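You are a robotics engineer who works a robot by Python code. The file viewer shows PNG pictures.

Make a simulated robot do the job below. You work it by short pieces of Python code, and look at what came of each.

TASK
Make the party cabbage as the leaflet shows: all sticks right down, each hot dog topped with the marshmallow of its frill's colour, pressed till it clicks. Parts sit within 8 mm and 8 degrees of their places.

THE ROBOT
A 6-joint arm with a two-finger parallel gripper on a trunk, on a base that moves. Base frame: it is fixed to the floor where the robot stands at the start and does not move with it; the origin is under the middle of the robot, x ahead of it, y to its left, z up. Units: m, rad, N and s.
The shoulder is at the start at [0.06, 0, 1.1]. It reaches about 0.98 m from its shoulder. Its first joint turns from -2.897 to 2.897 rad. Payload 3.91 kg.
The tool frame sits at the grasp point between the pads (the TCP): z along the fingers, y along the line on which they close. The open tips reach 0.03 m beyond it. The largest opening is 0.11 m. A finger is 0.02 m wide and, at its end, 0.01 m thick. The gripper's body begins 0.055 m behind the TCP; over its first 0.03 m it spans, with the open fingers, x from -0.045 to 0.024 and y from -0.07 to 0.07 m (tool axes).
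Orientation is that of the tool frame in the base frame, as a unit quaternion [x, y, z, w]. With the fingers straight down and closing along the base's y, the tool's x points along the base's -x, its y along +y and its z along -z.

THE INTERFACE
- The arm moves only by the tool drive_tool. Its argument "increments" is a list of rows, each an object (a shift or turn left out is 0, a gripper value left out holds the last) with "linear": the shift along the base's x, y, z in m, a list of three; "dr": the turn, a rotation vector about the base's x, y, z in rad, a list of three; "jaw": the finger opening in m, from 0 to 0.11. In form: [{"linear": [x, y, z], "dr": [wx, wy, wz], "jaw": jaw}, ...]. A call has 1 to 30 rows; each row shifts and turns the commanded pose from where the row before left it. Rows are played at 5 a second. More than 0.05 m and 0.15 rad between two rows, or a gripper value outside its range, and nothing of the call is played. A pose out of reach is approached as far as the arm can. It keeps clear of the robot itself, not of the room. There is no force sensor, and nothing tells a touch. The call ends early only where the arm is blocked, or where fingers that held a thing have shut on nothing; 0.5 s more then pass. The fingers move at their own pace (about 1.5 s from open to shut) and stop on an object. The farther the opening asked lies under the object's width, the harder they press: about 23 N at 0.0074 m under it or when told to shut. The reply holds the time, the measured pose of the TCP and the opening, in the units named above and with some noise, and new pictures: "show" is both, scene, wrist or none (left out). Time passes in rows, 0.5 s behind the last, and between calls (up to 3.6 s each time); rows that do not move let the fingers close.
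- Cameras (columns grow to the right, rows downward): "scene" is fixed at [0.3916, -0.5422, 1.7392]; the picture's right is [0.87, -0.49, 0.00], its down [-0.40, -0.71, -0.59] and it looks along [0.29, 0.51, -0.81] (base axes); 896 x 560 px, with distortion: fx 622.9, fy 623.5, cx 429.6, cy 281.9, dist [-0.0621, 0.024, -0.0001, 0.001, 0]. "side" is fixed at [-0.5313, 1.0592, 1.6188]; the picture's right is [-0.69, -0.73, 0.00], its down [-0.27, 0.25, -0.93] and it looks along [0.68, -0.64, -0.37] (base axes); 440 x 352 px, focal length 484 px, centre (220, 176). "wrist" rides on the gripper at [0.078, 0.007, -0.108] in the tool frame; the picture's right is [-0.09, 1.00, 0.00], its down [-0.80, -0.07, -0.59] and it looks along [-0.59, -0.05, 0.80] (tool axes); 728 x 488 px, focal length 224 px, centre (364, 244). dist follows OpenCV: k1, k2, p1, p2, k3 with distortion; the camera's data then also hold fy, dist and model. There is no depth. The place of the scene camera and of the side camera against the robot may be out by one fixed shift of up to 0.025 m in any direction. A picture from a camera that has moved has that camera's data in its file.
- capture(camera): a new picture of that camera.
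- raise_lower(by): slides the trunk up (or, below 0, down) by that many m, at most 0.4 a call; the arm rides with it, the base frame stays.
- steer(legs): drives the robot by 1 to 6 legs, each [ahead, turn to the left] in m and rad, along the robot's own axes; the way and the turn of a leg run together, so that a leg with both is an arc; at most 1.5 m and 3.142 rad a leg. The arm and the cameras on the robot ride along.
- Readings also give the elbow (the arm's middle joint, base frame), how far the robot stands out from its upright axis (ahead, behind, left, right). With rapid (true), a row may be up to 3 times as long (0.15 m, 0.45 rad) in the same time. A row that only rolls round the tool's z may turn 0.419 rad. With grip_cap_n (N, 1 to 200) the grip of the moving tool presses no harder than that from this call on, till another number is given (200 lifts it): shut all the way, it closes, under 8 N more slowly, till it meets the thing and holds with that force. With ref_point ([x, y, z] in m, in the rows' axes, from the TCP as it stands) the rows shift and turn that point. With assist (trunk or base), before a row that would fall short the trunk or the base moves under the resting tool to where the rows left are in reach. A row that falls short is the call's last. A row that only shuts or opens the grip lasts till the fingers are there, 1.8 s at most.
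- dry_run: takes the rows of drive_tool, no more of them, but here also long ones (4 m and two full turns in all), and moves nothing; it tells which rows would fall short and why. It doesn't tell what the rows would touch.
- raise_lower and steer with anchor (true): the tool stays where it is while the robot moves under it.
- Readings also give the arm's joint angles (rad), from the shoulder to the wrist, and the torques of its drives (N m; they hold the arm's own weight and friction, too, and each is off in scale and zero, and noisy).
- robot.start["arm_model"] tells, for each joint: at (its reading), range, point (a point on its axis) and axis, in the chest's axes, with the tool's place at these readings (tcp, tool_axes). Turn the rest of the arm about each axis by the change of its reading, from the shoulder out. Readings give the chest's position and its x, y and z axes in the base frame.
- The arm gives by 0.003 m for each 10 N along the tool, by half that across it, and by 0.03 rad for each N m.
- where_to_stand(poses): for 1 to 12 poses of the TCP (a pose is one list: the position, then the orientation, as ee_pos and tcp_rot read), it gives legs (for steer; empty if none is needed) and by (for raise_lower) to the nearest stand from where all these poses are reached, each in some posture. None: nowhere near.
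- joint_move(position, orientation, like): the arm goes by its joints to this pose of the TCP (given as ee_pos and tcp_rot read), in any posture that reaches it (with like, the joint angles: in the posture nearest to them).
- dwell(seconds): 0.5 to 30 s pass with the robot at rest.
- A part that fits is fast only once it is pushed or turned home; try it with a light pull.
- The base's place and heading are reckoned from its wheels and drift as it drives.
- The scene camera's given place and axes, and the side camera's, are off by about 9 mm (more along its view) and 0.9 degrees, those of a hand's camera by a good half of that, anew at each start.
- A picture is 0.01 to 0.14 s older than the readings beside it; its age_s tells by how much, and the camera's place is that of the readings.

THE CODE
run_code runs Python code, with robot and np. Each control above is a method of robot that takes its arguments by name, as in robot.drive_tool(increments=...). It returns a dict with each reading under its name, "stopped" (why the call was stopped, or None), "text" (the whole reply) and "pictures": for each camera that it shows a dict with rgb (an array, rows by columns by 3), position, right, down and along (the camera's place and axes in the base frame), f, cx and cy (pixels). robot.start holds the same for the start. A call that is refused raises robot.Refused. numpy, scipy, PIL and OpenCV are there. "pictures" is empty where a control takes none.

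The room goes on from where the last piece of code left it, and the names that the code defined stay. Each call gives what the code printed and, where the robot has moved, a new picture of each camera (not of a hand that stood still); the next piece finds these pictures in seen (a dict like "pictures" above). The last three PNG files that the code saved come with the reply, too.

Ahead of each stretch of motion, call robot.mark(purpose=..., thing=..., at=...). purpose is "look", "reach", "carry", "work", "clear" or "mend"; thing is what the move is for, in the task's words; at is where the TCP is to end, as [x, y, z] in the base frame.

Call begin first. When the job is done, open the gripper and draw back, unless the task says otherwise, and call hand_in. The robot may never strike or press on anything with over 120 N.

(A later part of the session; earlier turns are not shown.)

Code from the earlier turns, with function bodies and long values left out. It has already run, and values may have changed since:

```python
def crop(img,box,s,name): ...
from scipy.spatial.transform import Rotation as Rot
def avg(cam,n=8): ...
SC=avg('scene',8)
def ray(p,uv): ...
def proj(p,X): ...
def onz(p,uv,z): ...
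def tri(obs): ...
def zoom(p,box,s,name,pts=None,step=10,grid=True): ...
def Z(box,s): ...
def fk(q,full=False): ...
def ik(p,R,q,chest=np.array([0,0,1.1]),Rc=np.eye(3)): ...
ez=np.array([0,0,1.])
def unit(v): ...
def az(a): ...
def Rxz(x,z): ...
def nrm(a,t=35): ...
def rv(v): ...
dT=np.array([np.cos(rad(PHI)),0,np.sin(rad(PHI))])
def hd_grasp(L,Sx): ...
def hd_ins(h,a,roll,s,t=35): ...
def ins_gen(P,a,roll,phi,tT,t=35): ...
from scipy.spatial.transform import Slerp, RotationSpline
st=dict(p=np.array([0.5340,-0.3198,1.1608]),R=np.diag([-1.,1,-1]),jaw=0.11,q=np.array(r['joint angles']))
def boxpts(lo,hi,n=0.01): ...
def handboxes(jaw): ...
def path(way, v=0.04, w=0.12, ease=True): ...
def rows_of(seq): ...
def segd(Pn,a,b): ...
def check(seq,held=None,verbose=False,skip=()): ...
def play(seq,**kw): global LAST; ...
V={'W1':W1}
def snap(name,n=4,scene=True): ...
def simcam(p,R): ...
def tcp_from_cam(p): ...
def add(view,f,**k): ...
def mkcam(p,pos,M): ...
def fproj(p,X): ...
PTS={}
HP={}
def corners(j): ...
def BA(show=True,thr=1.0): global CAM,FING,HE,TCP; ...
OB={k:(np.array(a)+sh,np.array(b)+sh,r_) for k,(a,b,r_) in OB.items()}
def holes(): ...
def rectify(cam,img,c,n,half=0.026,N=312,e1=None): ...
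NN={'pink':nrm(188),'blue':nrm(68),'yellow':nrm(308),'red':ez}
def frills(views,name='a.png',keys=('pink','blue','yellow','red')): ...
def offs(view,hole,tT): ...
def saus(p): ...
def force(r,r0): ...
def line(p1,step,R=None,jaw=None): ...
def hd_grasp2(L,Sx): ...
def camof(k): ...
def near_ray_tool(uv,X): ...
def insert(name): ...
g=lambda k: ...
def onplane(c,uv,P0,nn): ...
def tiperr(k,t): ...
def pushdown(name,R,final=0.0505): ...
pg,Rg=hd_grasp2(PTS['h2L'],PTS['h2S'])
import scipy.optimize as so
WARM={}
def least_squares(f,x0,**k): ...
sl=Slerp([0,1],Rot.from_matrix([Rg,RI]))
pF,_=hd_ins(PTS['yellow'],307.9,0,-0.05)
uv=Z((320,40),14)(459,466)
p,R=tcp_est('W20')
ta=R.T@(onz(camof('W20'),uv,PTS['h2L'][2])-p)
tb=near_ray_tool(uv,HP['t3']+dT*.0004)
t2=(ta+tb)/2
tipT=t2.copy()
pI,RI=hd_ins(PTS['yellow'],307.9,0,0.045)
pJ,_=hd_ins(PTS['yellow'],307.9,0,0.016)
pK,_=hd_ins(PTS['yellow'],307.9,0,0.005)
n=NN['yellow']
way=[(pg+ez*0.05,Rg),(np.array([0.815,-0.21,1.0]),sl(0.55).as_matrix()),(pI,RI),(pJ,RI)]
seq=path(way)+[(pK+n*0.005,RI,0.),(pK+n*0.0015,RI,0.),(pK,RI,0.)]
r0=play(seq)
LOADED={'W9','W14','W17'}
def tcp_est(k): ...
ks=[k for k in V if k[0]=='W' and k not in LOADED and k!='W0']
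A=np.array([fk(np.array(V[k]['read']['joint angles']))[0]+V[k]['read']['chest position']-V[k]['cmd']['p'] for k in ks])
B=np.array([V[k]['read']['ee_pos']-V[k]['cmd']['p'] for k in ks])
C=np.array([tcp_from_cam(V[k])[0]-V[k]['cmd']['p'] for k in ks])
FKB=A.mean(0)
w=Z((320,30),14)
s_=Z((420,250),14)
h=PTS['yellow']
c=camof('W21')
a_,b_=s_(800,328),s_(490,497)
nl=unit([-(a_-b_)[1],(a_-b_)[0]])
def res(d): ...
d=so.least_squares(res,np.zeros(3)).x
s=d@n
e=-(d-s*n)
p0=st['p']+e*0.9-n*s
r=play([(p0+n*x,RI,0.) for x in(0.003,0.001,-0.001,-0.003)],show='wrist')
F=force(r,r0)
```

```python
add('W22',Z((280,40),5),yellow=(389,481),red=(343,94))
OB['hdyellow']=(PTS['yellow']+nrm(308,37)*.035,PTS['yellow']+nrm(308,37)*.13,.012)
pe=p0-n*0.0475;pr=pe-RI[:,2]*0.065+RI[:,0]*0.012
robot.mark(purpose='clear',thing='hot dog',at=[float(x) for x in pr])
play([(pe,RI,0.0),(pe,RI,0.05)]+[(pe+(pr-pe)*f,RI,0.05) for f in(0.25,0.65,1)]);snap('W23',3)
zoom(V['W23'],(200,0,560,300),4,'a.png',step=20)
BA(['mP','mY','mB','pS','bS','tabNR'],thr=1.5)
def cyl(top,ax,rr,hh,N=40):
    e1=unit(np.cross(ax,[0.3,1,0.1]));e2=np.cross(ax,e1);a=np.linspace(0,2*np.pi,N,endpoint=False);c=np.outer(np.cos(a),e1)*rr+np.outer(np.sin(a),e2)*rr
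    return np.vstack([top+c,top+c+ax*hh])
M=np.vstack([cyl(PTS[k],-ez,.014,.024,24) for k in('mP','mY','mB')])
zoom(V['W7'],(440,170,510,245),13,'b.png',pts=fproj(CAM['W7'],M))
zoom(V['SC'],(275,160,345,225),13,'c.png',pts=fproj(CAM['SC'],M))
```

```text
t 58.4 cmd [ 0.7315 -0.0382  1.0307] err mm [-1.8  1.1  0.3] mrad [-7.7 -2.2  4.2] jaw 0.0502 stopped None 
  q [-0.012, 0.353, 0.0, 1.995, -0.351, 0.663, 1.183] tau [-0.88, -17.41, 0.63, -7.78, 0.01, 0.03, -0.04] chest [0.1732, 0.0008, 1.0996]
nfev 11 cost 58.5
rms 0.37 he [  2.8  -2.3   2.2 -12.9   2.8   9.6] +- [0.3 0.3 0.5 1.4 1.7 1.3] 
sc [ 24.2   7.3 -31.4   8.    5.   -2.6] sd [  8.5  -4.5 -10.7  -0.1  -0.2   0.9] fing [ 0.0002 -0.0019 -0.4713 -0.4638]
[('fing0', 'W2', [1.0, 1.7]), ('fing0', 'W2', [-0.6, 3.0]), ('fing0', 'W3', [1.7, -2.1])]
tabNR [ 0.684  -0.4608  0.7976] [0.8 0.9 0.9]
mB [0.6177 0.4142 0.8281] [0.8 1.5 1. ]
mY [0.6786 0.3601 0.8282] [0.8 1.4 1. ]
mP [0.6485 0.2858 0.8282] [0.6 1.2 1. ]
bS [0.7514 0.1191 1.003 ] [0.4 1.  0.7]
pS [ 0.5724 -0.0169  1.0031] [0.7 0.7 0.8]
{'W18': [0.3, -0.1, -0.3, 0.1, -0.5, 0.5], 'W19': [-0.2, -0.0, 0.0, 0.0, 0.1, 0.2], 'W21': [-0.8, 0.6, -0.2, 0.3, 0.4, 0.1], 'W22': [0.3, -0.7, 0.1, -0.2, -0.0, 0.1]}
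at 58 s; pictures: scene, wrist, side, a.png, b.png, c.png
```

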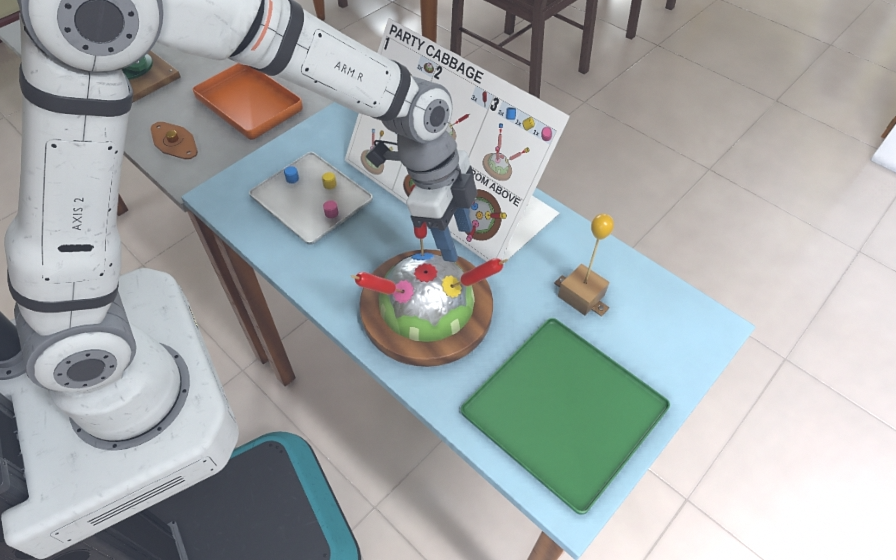

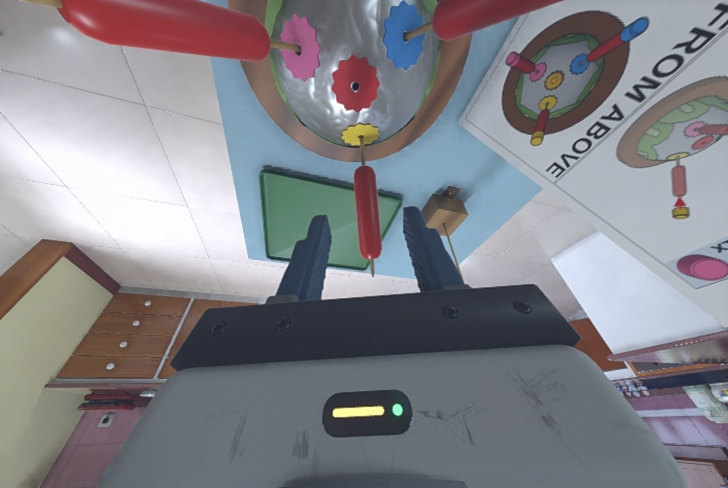

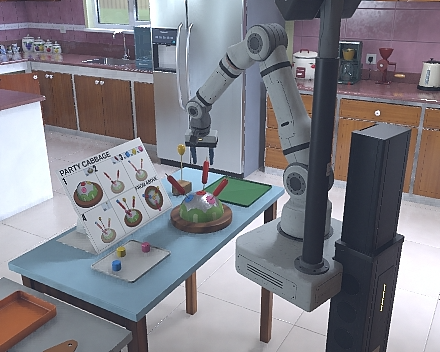

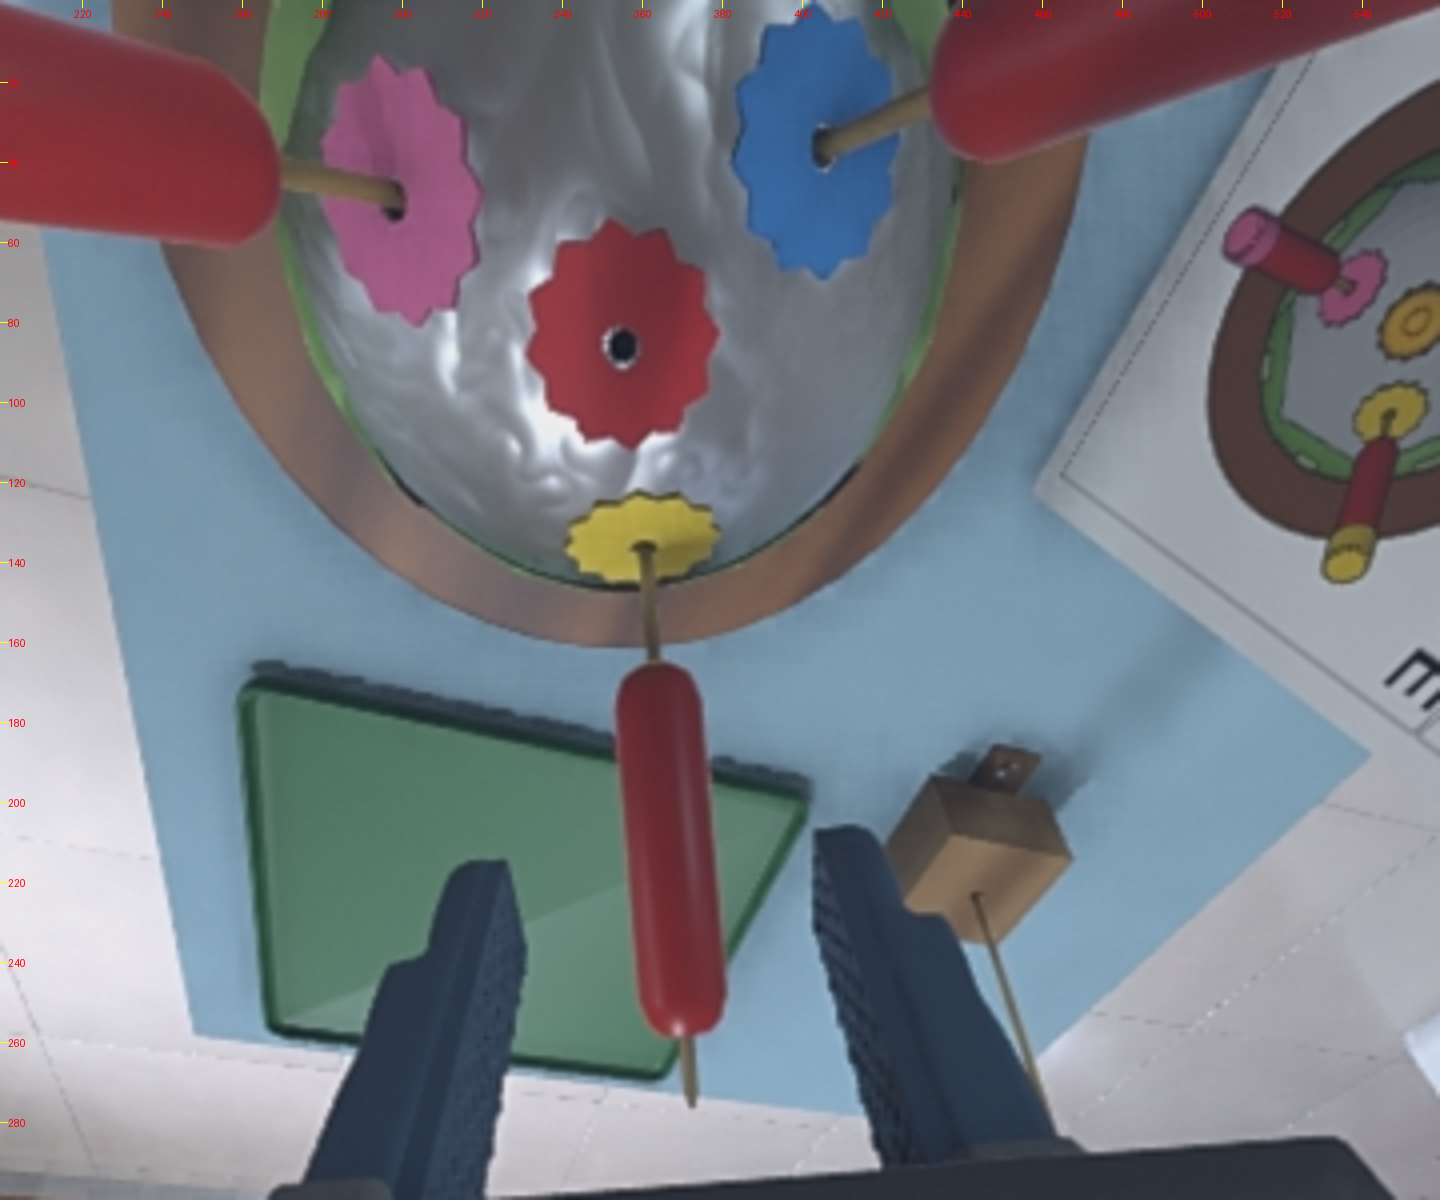

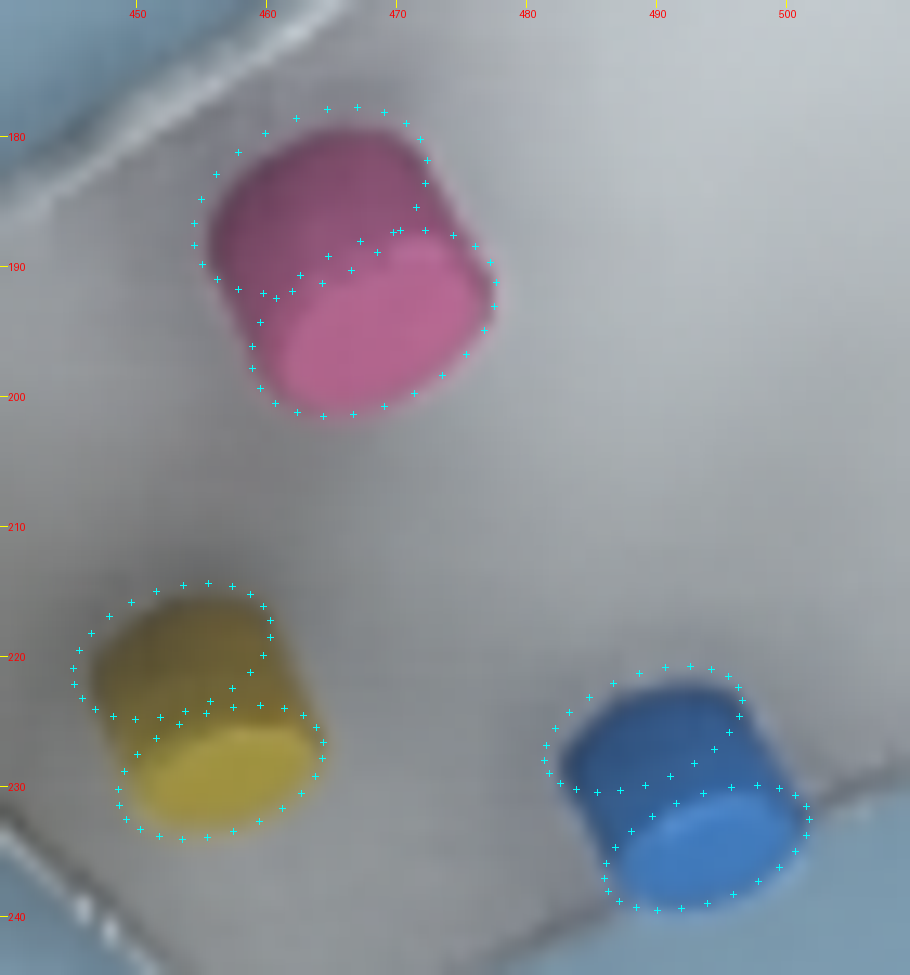

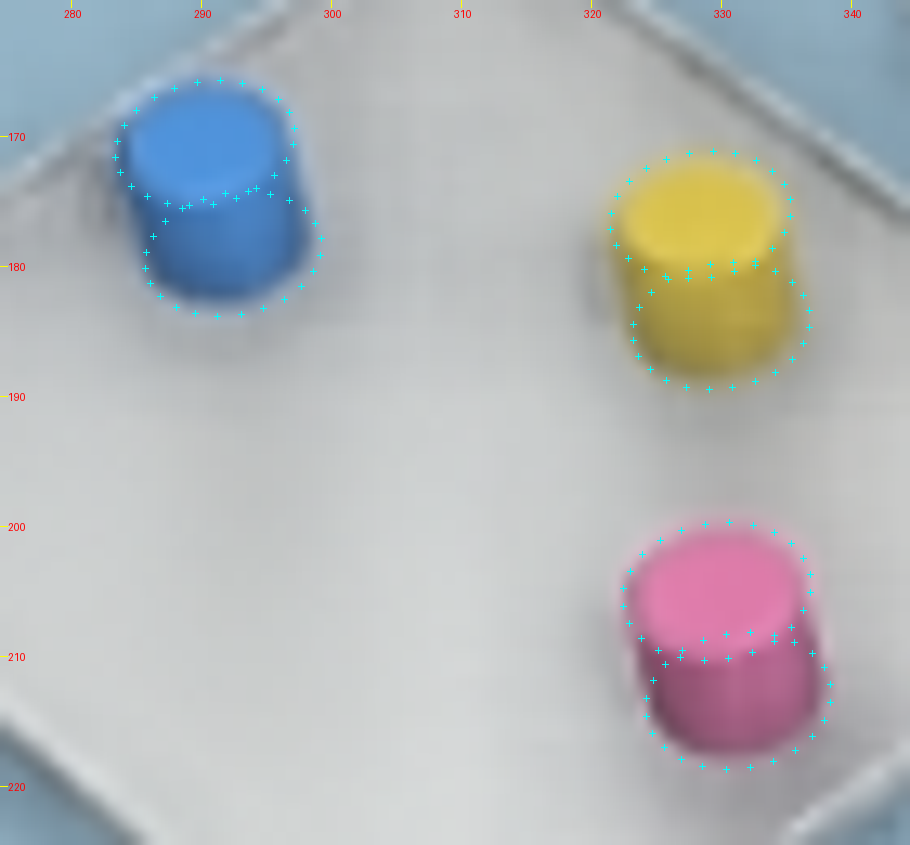

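```python
add('W23',Z((200,0),4),red=(621,347),pink=(393,199),blue=(823,147),yellow=(643,547),yS=(693,1109),bhole=(976,895))
mbT=np.array([0,0,0.0345])   # marshmallow's bottom centre in the tool frame
Rg=Rxz(az(125),-ez);pg=PTS['mB']-ez*0.024-Rg@mbT;print(pg)
sl=Slerp([0,1],Rot.from_matrix([st['R'],Rg]))
seq=path([(np.array([0.655,0.075,1.065]),sl(0.35).as_matrix()),(np.array([0.622,0.32,0.98]),sl(0.9).as_matrix()),(pg+ez*0.04,Rg,0.046)])
check(seq);print(robot.dry_run(increments=rows_of(seq))['text'])
zoom(V['sW23'],(440,240,520,305),12,'a.png');zoom(V['dW23'],(150,150,260,220),11,'b.png')
```

```text
[0.6177 0.4142 0.8386]
n 16 qend [-0.82  0.79  0.    1.7  -0.    0.65  1.78] max dq [0.08 0.08 0.   0.05 0.03 0.04 0.06]
{'hdblue': (0.06, 'fL', 4), 'hdpink': (0.063, 'fR', 2), 'hdyellow': (0.059, 'fL', 0), 'table': (0.052, 'fR', 15)}
every row is in reach
at 58 s; pictures: scene, wrist, side, a.png, b.png
```

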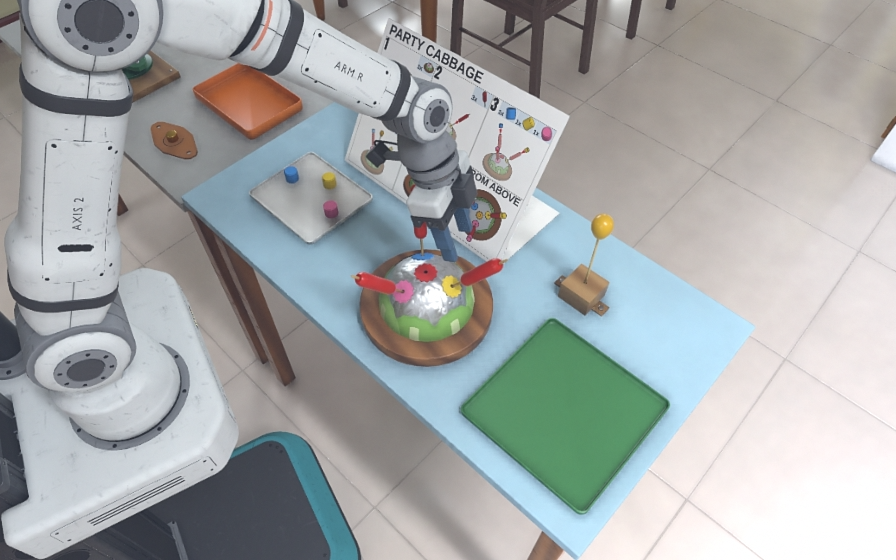

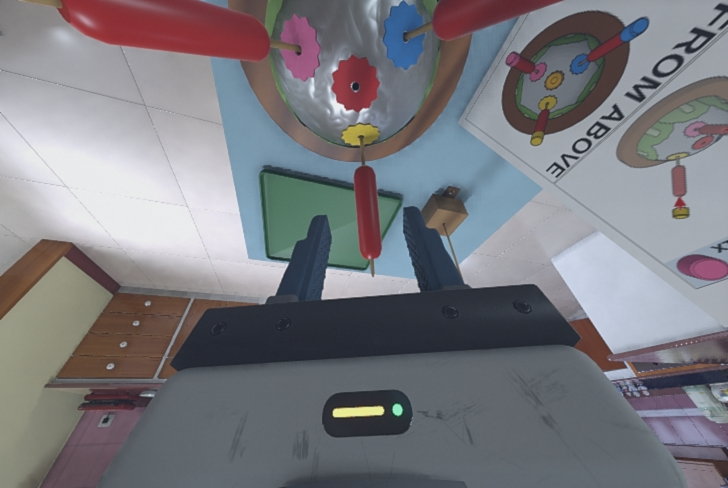

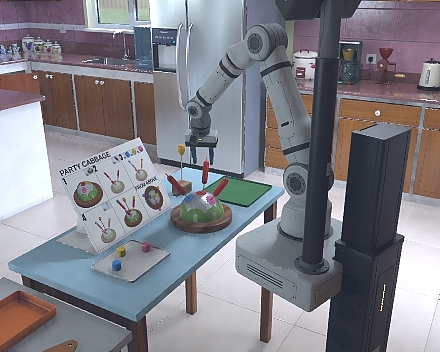

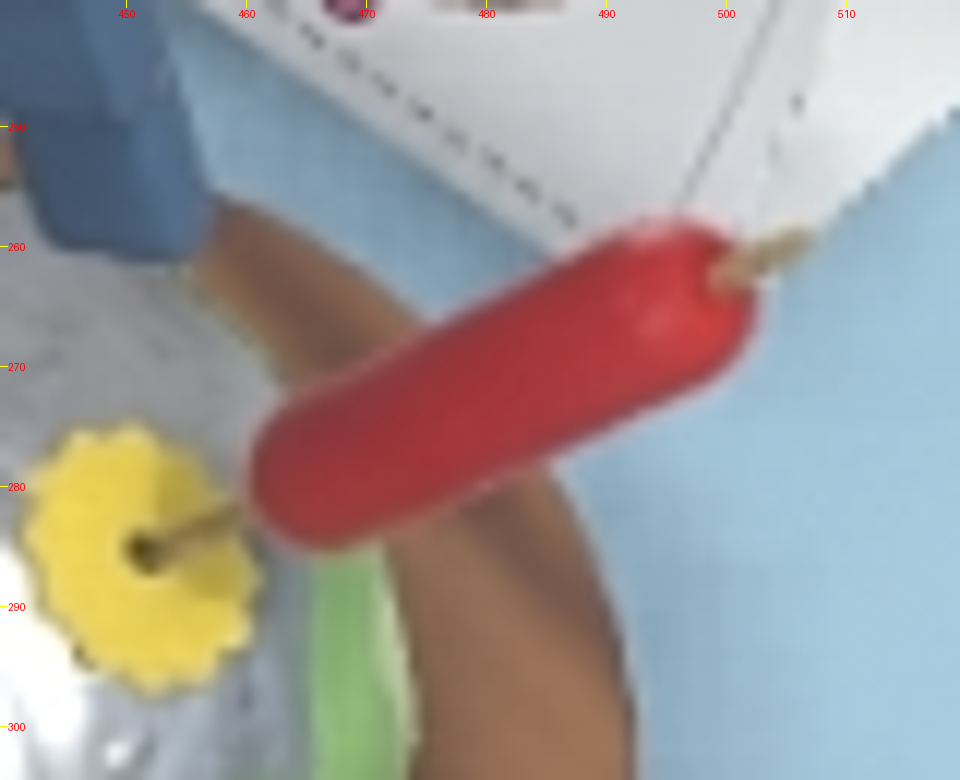

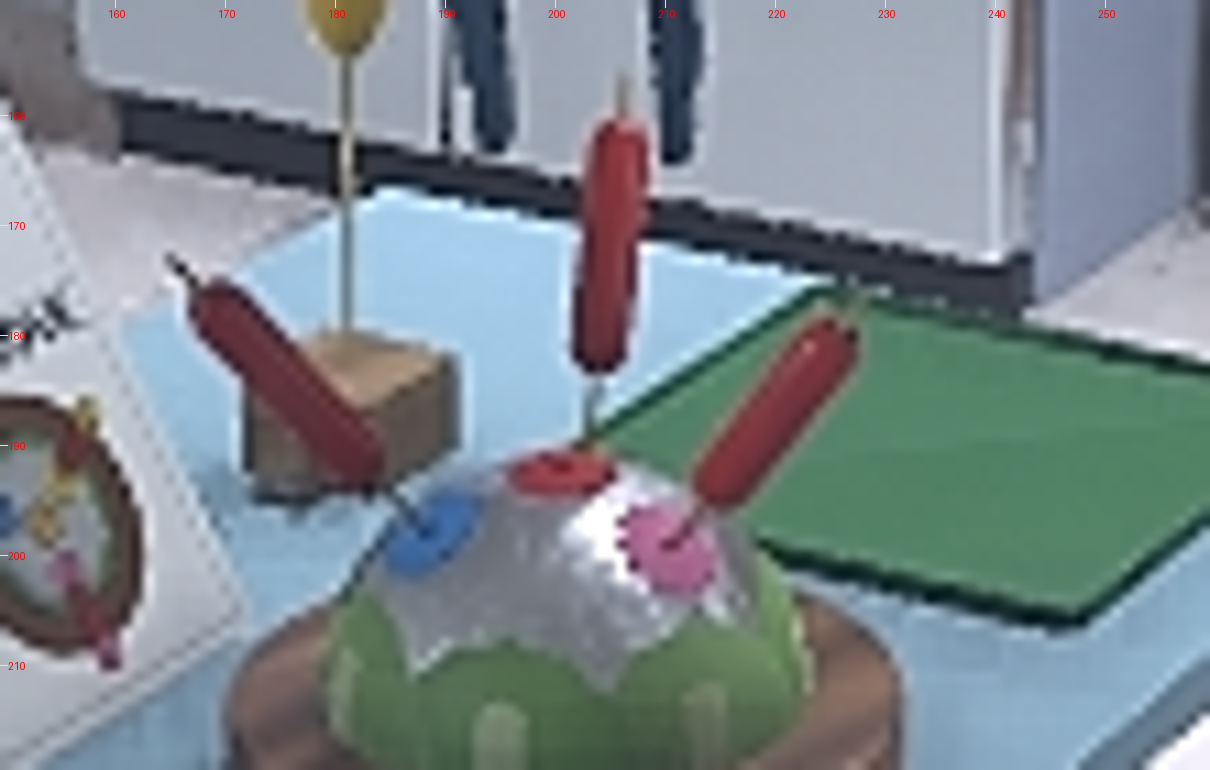

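```python
add('SC',Z((440,240),12),yS=(815,235));add('SD',Z((150,150),11),yS=(623,68),pS=(863,283))
robot.mark(purpose='reach',thing='blue marshmallow',at=[float(x) for x in pg])
play(seq);snap('W24')
c=camof('W24');M=np.vstack([cyl(PTS[k],-ez,.014,.024,24) for k in('mP','mY','mB')])
zoom(V['W24'],(310,150,430,260),9,'a.png',pts=fproj(c,M))
```

```text
t 62.0 cmd [0.6177 0.4142 0.8786] err mm [-4.2  0.1  0. ] mrad [-2.6  3.6  2.2] jaw 0.0475 stopped None 
  q [-0.826, 0.787, 0.0, 1.702, 0.002, 0.658, 1.782] tau [-1.06, -24.18, 0.66, -6.68, 0.08, 0.11, -0.01] chest [0.173, 0.0009, 1.0997]
at 62 s; pictures: scene, wrist, side, a.png
```

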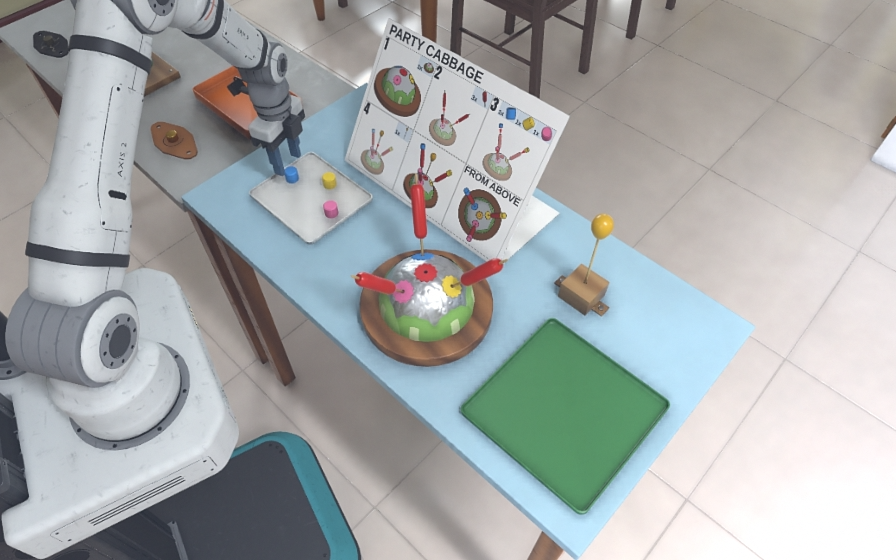

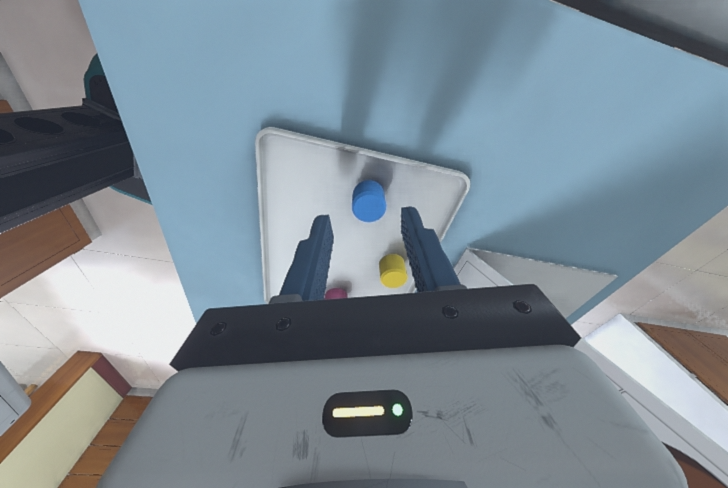

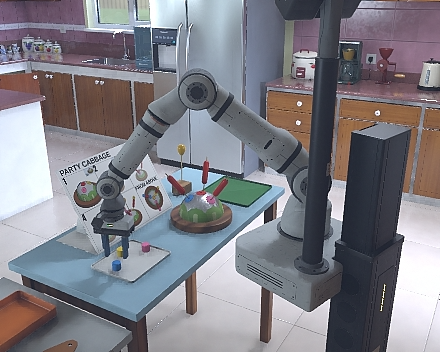

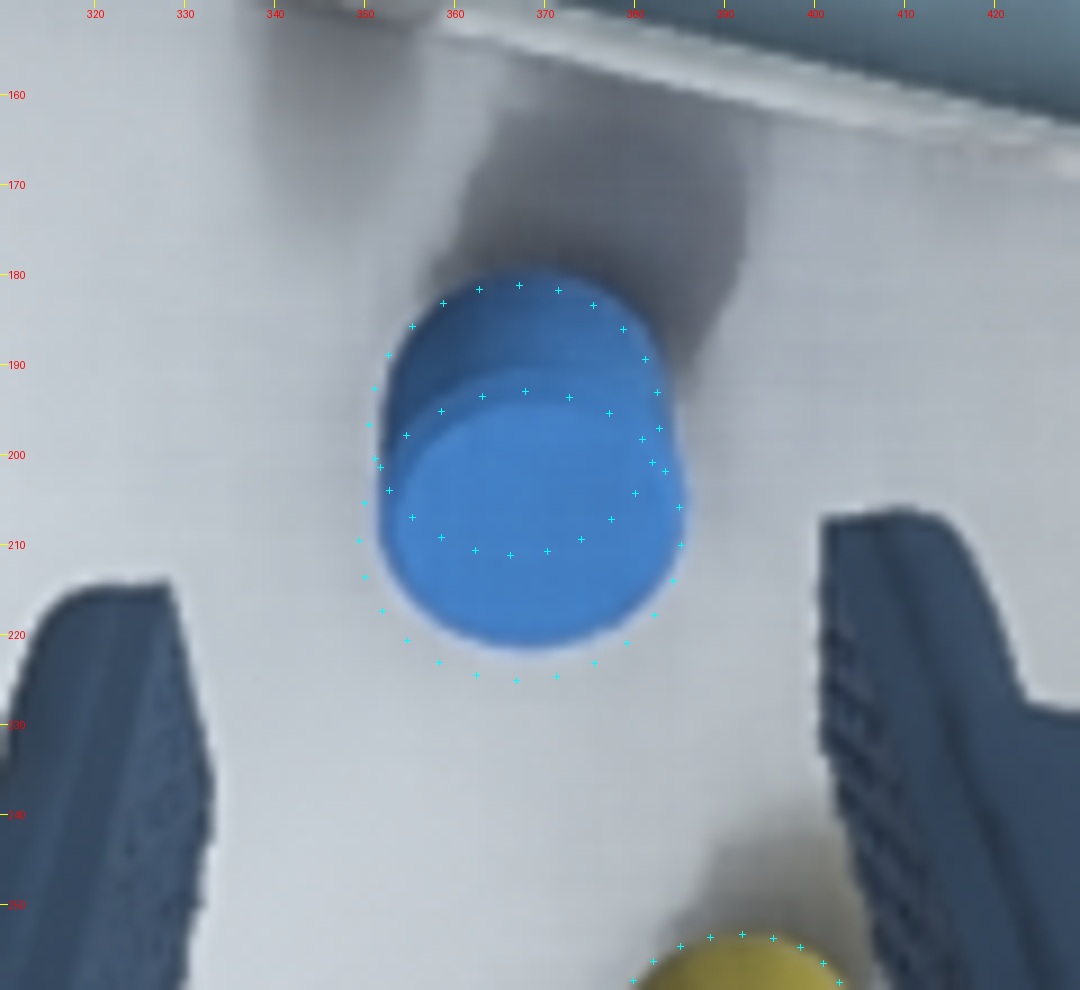

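```python
from scipy.ndimage import map_coordinates, gaussian_filter
from scipy.spatial import ConvexHull
def rings(base,ax,prof,N=72):
    e1=unit(np.cross(ax,[0.3,1,0.1]));e2=np.cross(ax,e1);a=np.linspace(0,2*np.pi,N,endpoint=False);c=np.outer(np.cos(a),e1)+np.outer(np.sin(a),e2)
    return np.vstack([base+ax*h+c*r_ for h,r_ in prof])
def mprof(r_=.0135,h=.024,c=.0015,cb=0.0005): return [(0,r_-cb),(cb,r_),(h-c,r_),(h,r_-c)]
def hull_sd(uv,pts):
    H=ConvexHull(uv);return (pts@H.equations[:,:2].T+H.equations[:,2]).max(1)
def edges(img,uv,rng=3.5,n=70,keep=None):
    H=ConvexHull(uv);P_=uv[H.vertices];P_=np.vstack([P_,P_[:1]]);L=np.r_[0,np.cumsum(np.linalg.norm(np.diff(P_,axis=0),axis=1))]
    f=lambda t:np.stack([np.interp(t%L[-1],L,P_[:,0]),np.interp(t%L[-1],L,P_[:,1])],1)
    t=np.linspace(0,L[-1],n,endpoint=False);Q=f(t);T=f(t+1)-f(t-1);T/=np.linalg.norm(T,axis=1)[:,None];Nn=np.stack([T[:,1],-T[:,0]],1)
    s=np.arange(-rng,rng+.01,.1);out=[];im=img.astype(float)
    for q,nn in zip(Q,Nn):
        if keep is not None and not keep(q,nn): continue
        X=q+s[:,None]*nn;g=lambda Y:np.stack([map_coordinates(im[...,c],[Y[:,1],Y[:,0]],order=1) for c in range(3)],1)
        G=np.linalg.norm(g(X+.7*nn)-g(X-.7*nn),axis=1);i=G.argmax()
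        if G[i]>14 and 3<i<len(s)-4:
            m=np.abs(s-s[i])<1.0;wv=np.maximum(G[m]-.5*G[i],0);out.append(q+nn*(s[m]@wv/wv.sum()))
    return np.array(out)
def fitshape(model,x0,sig,views,keep=None,its=(4,2.5,1.6)):
    x=np.array(x0,float)
    for rng in its:
        E=[edges(im,fproj(c,model(x,i)),rng,keep=keep[i] if keep else None) for i,(c,im) in enumerate(views)]
        f=lambda x:np.concatenate([hull_sd(fproj(c,model(x,i)),E[i])/.5 for i,(c,im) in enumerate(views)]+[(x-x0)/sig])
        s=so.least_squares(f,x,loss='cauchy',f_scale=1.5,x_scale=sig);x=s.x
    print('edge rms',[float(np.sqrt(np.median(hull_sd(fproj(c,model(x,i)),E[i])**2)).round(2)) for i,(c,im) in enumerate(views)],[len(e) for e in E]);return x,E
x,E=fitshape(lambda x,i:rings(x[:3],ez,mprof(*x[3:])),np.r_[PTS['mB']-ez*.024,.0135,.024,.0015,.0007],np.r_[.003,.003,.001,.001,.002,.0005,.0005],[(c,V['W24']['rgb']),(CAM['SC'],SC['rgb']),(CAM['W7'],V['W7']['rgb']),(CAM['W10'],V['W10']['rgb'])])
print(x);p,R=tcp_est('W24');print(R.T@(x[:3]-p),p-st['p']);tiperr('W24',mbT)
zoom(V['W24'],(335,165,405,235),14,'a.png',pts=E[0])
```

```text
edge rms [0.12, 0.27, 0.15, 0.28] [70, 66, 70, 70]
[0.6173 0.4166 0.8047 0.0134 0.0242 0.0017 0.0006]
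[0.0006 0.0028 0.0744] [-0.0021  0.0004  0.0006]
W24 tip err cam [-3.   0.9  1.6] fk [-3.1  1.1  0.9] read [-4.4  0.   0. ]
at 62 s; pictures: a.png
```

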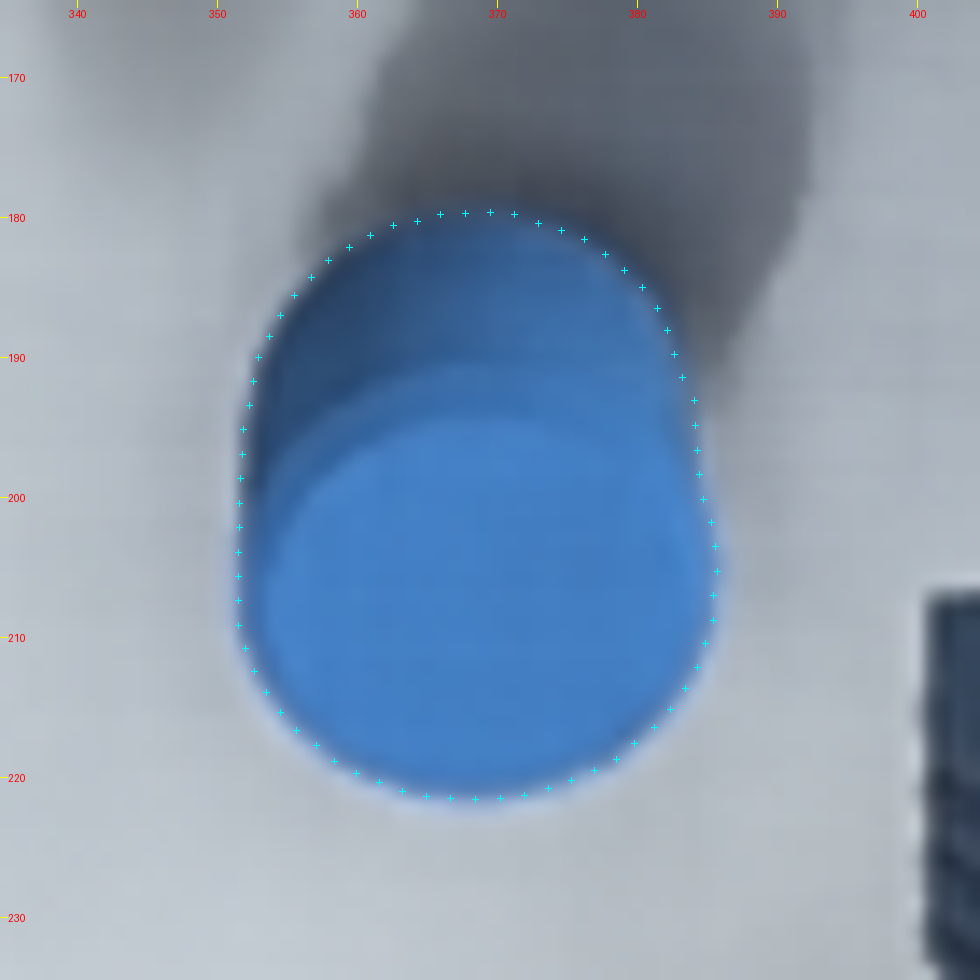

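```python
MP=x[3:].copy()
pg=pg+Rg@np.array([0.0008,0.0022,0])
play(path([(pg,Rg,0.04)],v=0.018)+[(pg,Rg,0.0)]);snap('W25');tiperr('W25',mbT)
def toolcam():
    c=mkcam(V['W1'],HE[0],HE[1]);c['cx']+=FING[2];c['cy']+=FING[3];return c
p,R=tcp_est('W25');b0=R.T@(x[:3]-p);print('expected',b0);b0[1]=0
mb,E=fitshape(lambda x,i:rings(x,-ez,mprof(*MP)),b0,np.r_[.002,.001,.0005],[(toolcam(),V['W25']['rgb'])]);print(mb)
zoom(V['W25'],(330,185,405,260),13,'a.png',pts=E[0])
BA(['bS','pS','yS','blue','pink','yellow'],thr=1.5)
def dogaxis(k):
    piv=PTS[k]-NN[k]*0.023;u=unit(PTS[k[0]+'S']-piv);print(k,'tilt',np.degrees(np.arccos(u[2])).round(1),'az',np.degrees(np.arctan2(u[1],u[0])).round(1),'len',np.linalg.norm(PTS[k[0]+'S']-PTS[k]).round(4));return u
for k in('pink','yellow','blue'): u=dogaxis(k)
RI=Rxz(az(158),-u);tip=PTS['bS'];pose=lambda g:tip+u*g-RI@mb
sl=Slerp([0,1],Rot.from_matrix([Rg,RI]))
way=[(pg+ez*0.06,Rg),(np.array([0.69,0.29,1.06]),sl(0.55).as_matrix()),(pose(0.055),RI),(pose(0.036),RI)]
seq=path(way)+[(pose(0.032),RI,0.)];check(seq,(mb,mb-ez*.024,.014));check([(pose(0.03),RI,0.03),(pose(-0.02),RI,0.05)],skip=('hdblue',))
```

```text
t 63.5 cmd [0.6191 0.4161 0.8386] err mm [-2.3 -1.3  0. ] mrad [2.7 0.9 4. ] jaw 0.027 stopped None 
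  q [-0.822, 0.864, 0.0, 1.689, 0.007, 0.586, 1.773] tau [-1.15, -25.24, 0.7, -6.21, 0.04, 0.01, 0.0] chest [0.1731, 0.0009, 1.0997]
W25 tip err cam [-1.6 -0.7 -0.8] fk [-1.2  0.1  0.6] read [-2.3 -1.2  0. ]
expected [ 0.0011 -0.      0.0338]
edge rms [0.17] [46]
[ 0.0008 -0.0002  0.0332]
nfev 12 cost 63.9
rms 0.37 he [  2.8  -2.4   2.1 -13.3   2.9   9.6] +- [0.3 0.3 0.5 1.3 1.7 1.2] 
sc [ 24.5   7.3 -31.4   8.    5.4  -2.7] sd [  7.7  -5.8 -13.8   0.9  -3.1   0.5] fing [ 0.0002 -0.002  -0.4592 -0.4415]
[('fing0', 'W2', [1.1, 1.8]), ('fing0', 'W2', [-0.5, 3.0]), ('fing0', 'W3', [1.8, -2.0])]
pink [ 0.6557 -0.0068  0.8942] [0.2 0.2 0.5]
blue [0.7189 0.0421 0.8942] [0.2 0.3 0.6]
yellow [ 0.7295 -0.037   0.8943] [0.2 0.2 0.6]
bS [0.7514 0.1189 1.0031] [0.4 1.  0.7]
pS [ 0.5728 -0.0171  1.0035] [0.7 0.7 0.7]
yS [ 0.7817 -0.1028  1.0029] [0.6 0.6 0.8]
{'W19': [-0.2, -0.0, 0.0, 0.0, 0.1, 0.2], 'W21': [-0.7, 0.5, -0.2, 0.3, 0.4, 0.1], 'W22': [0.4, -0.9, 0.0, -0.2, -0.1, 0.1], 'W23': [-0.4, 0.3, 0.4, 0.2, 0.1, 0.5]}
pink tilt 37.0 az -172.8 len 0.1375
yellow tilt 37.3 az -51.7 len 0.1373
blue tilt 37.1 az 67.2 len 0.1372
n 14 qend [-0.43  0.75  0.    1.33 -0.42  1.57  0.93] max dq [0.06 0.06 0.   0.07 0.08 0.15 0.12]
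{'hdblue': (0.014, 'held', 13), 'table': (0.011, 'held', 0)}
n 2 qend [-0.4   0.75  0.    1.46 -0.44  1.44  0.96] max dq [0.39 0.11 0.   0.35 0.43 0.98 0.84]
{}
at 64 s; pictures: scene, wrist, side, a.png
```

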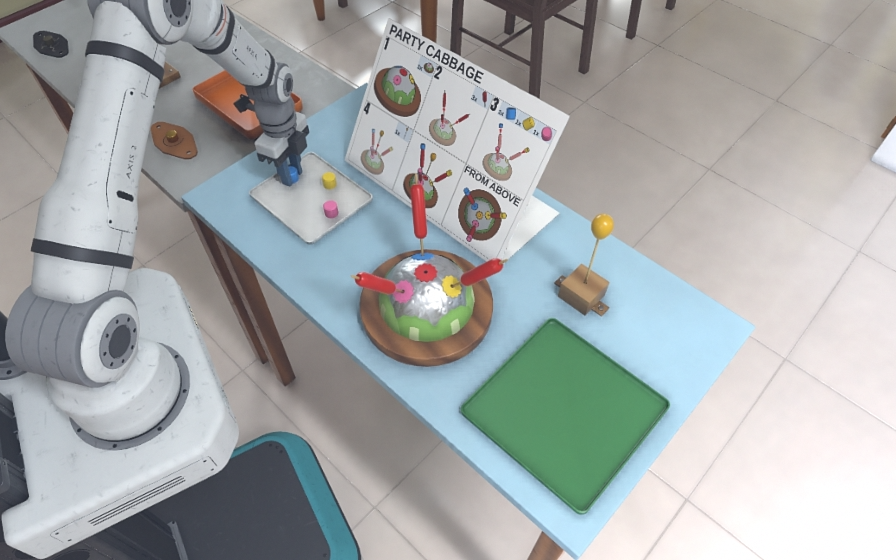

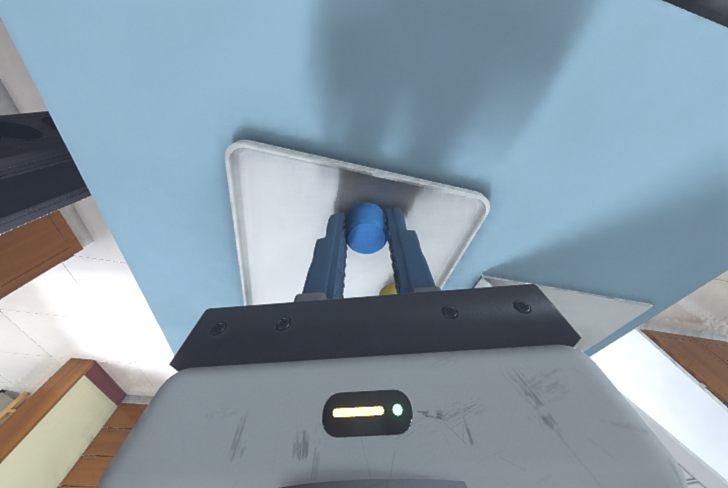

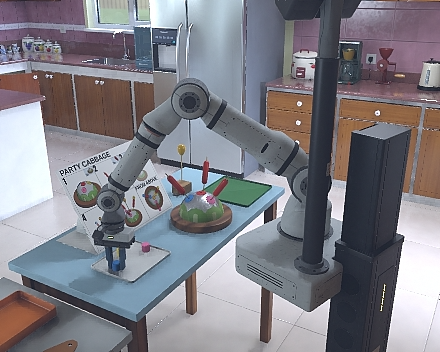

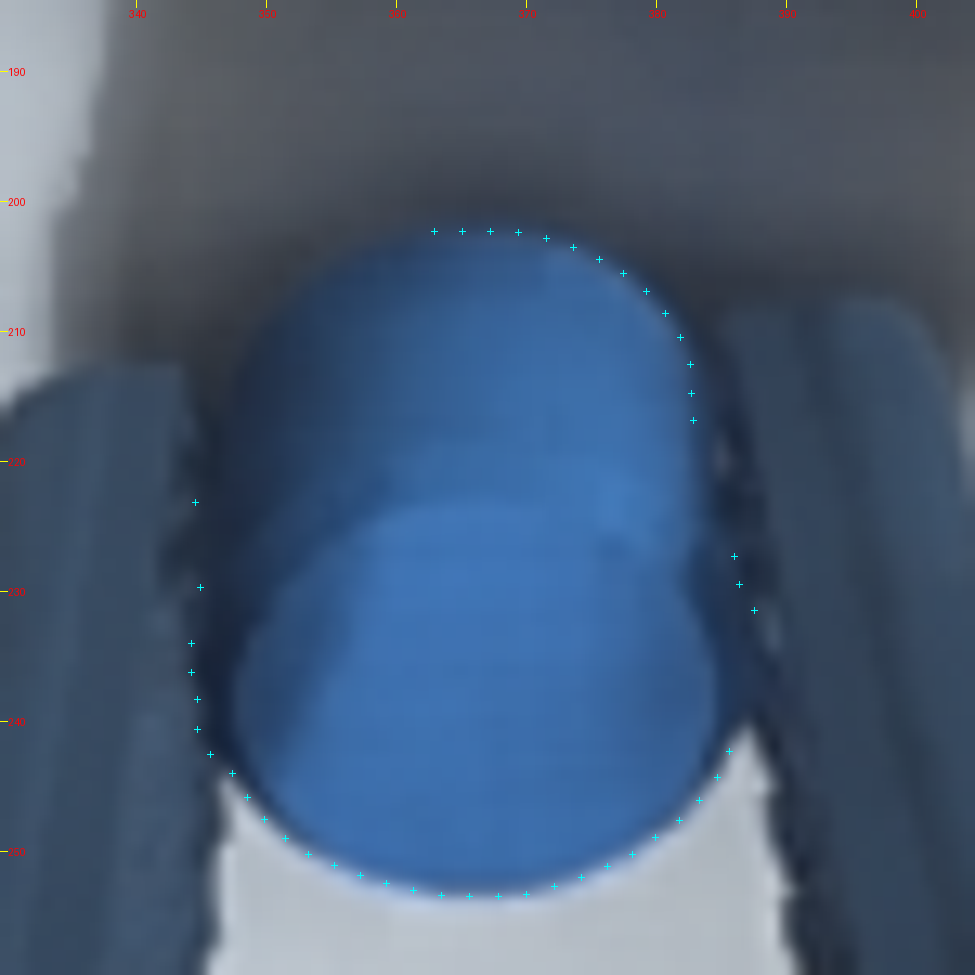

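```python
robot.mark(purpose='carry',thing='blue marshmallow',at=[float(x) for x in pose(-0.017)])
r0=play(seq);snap('W26');tiperr('W26',mb)
mb2,E=fitshape(lambda x,i:rings(x,-ez,mprof(*MP)),b0,np.r_[.002,.001,.0005],[(toolcam(),V['W26']['rgb'])]);print(mb2)
c=camof('W26');print(fproj(c,PTS['bS']),fproj(c,PTS['blue']))
zoom(V['W26'],(300,130,420,260),9,'a.png')
zoom(V['sW26'],(385,120,450,200),12,'b.png')
zoom(V['dW26'],(135,140,195,200),15,'c.png')
```

```text
t 66.8 cmd [0.7674 0.155  1.055 ] err mm [-0.5 -1.5  1.5] mrad [ 5.2  1.6 -0.4] jaw 0.0269 stopped None 
  q [-0.431, 0.747, 0.0, 1.333, -0.415, 1.567, 0.927] tau [-1.4, -25.16, 0.62, -7.65, -0.26, 0.59, 0.04] chest [0.1733, 0.0008, 1.0997]
W26 tip err cam [ 0.4 -1.1  0.9] fk [0.3 0.8 1. ] read [-0.6 -1.3  1.4]
edge rms [0.15] [53]
[ 0.0001 -0.0001  0.0339]
[365.1216 199.1809] [362.1483 154.5713]
at 67 s; pictures: scene, wrist, side, a.png, b.png, c.png
```

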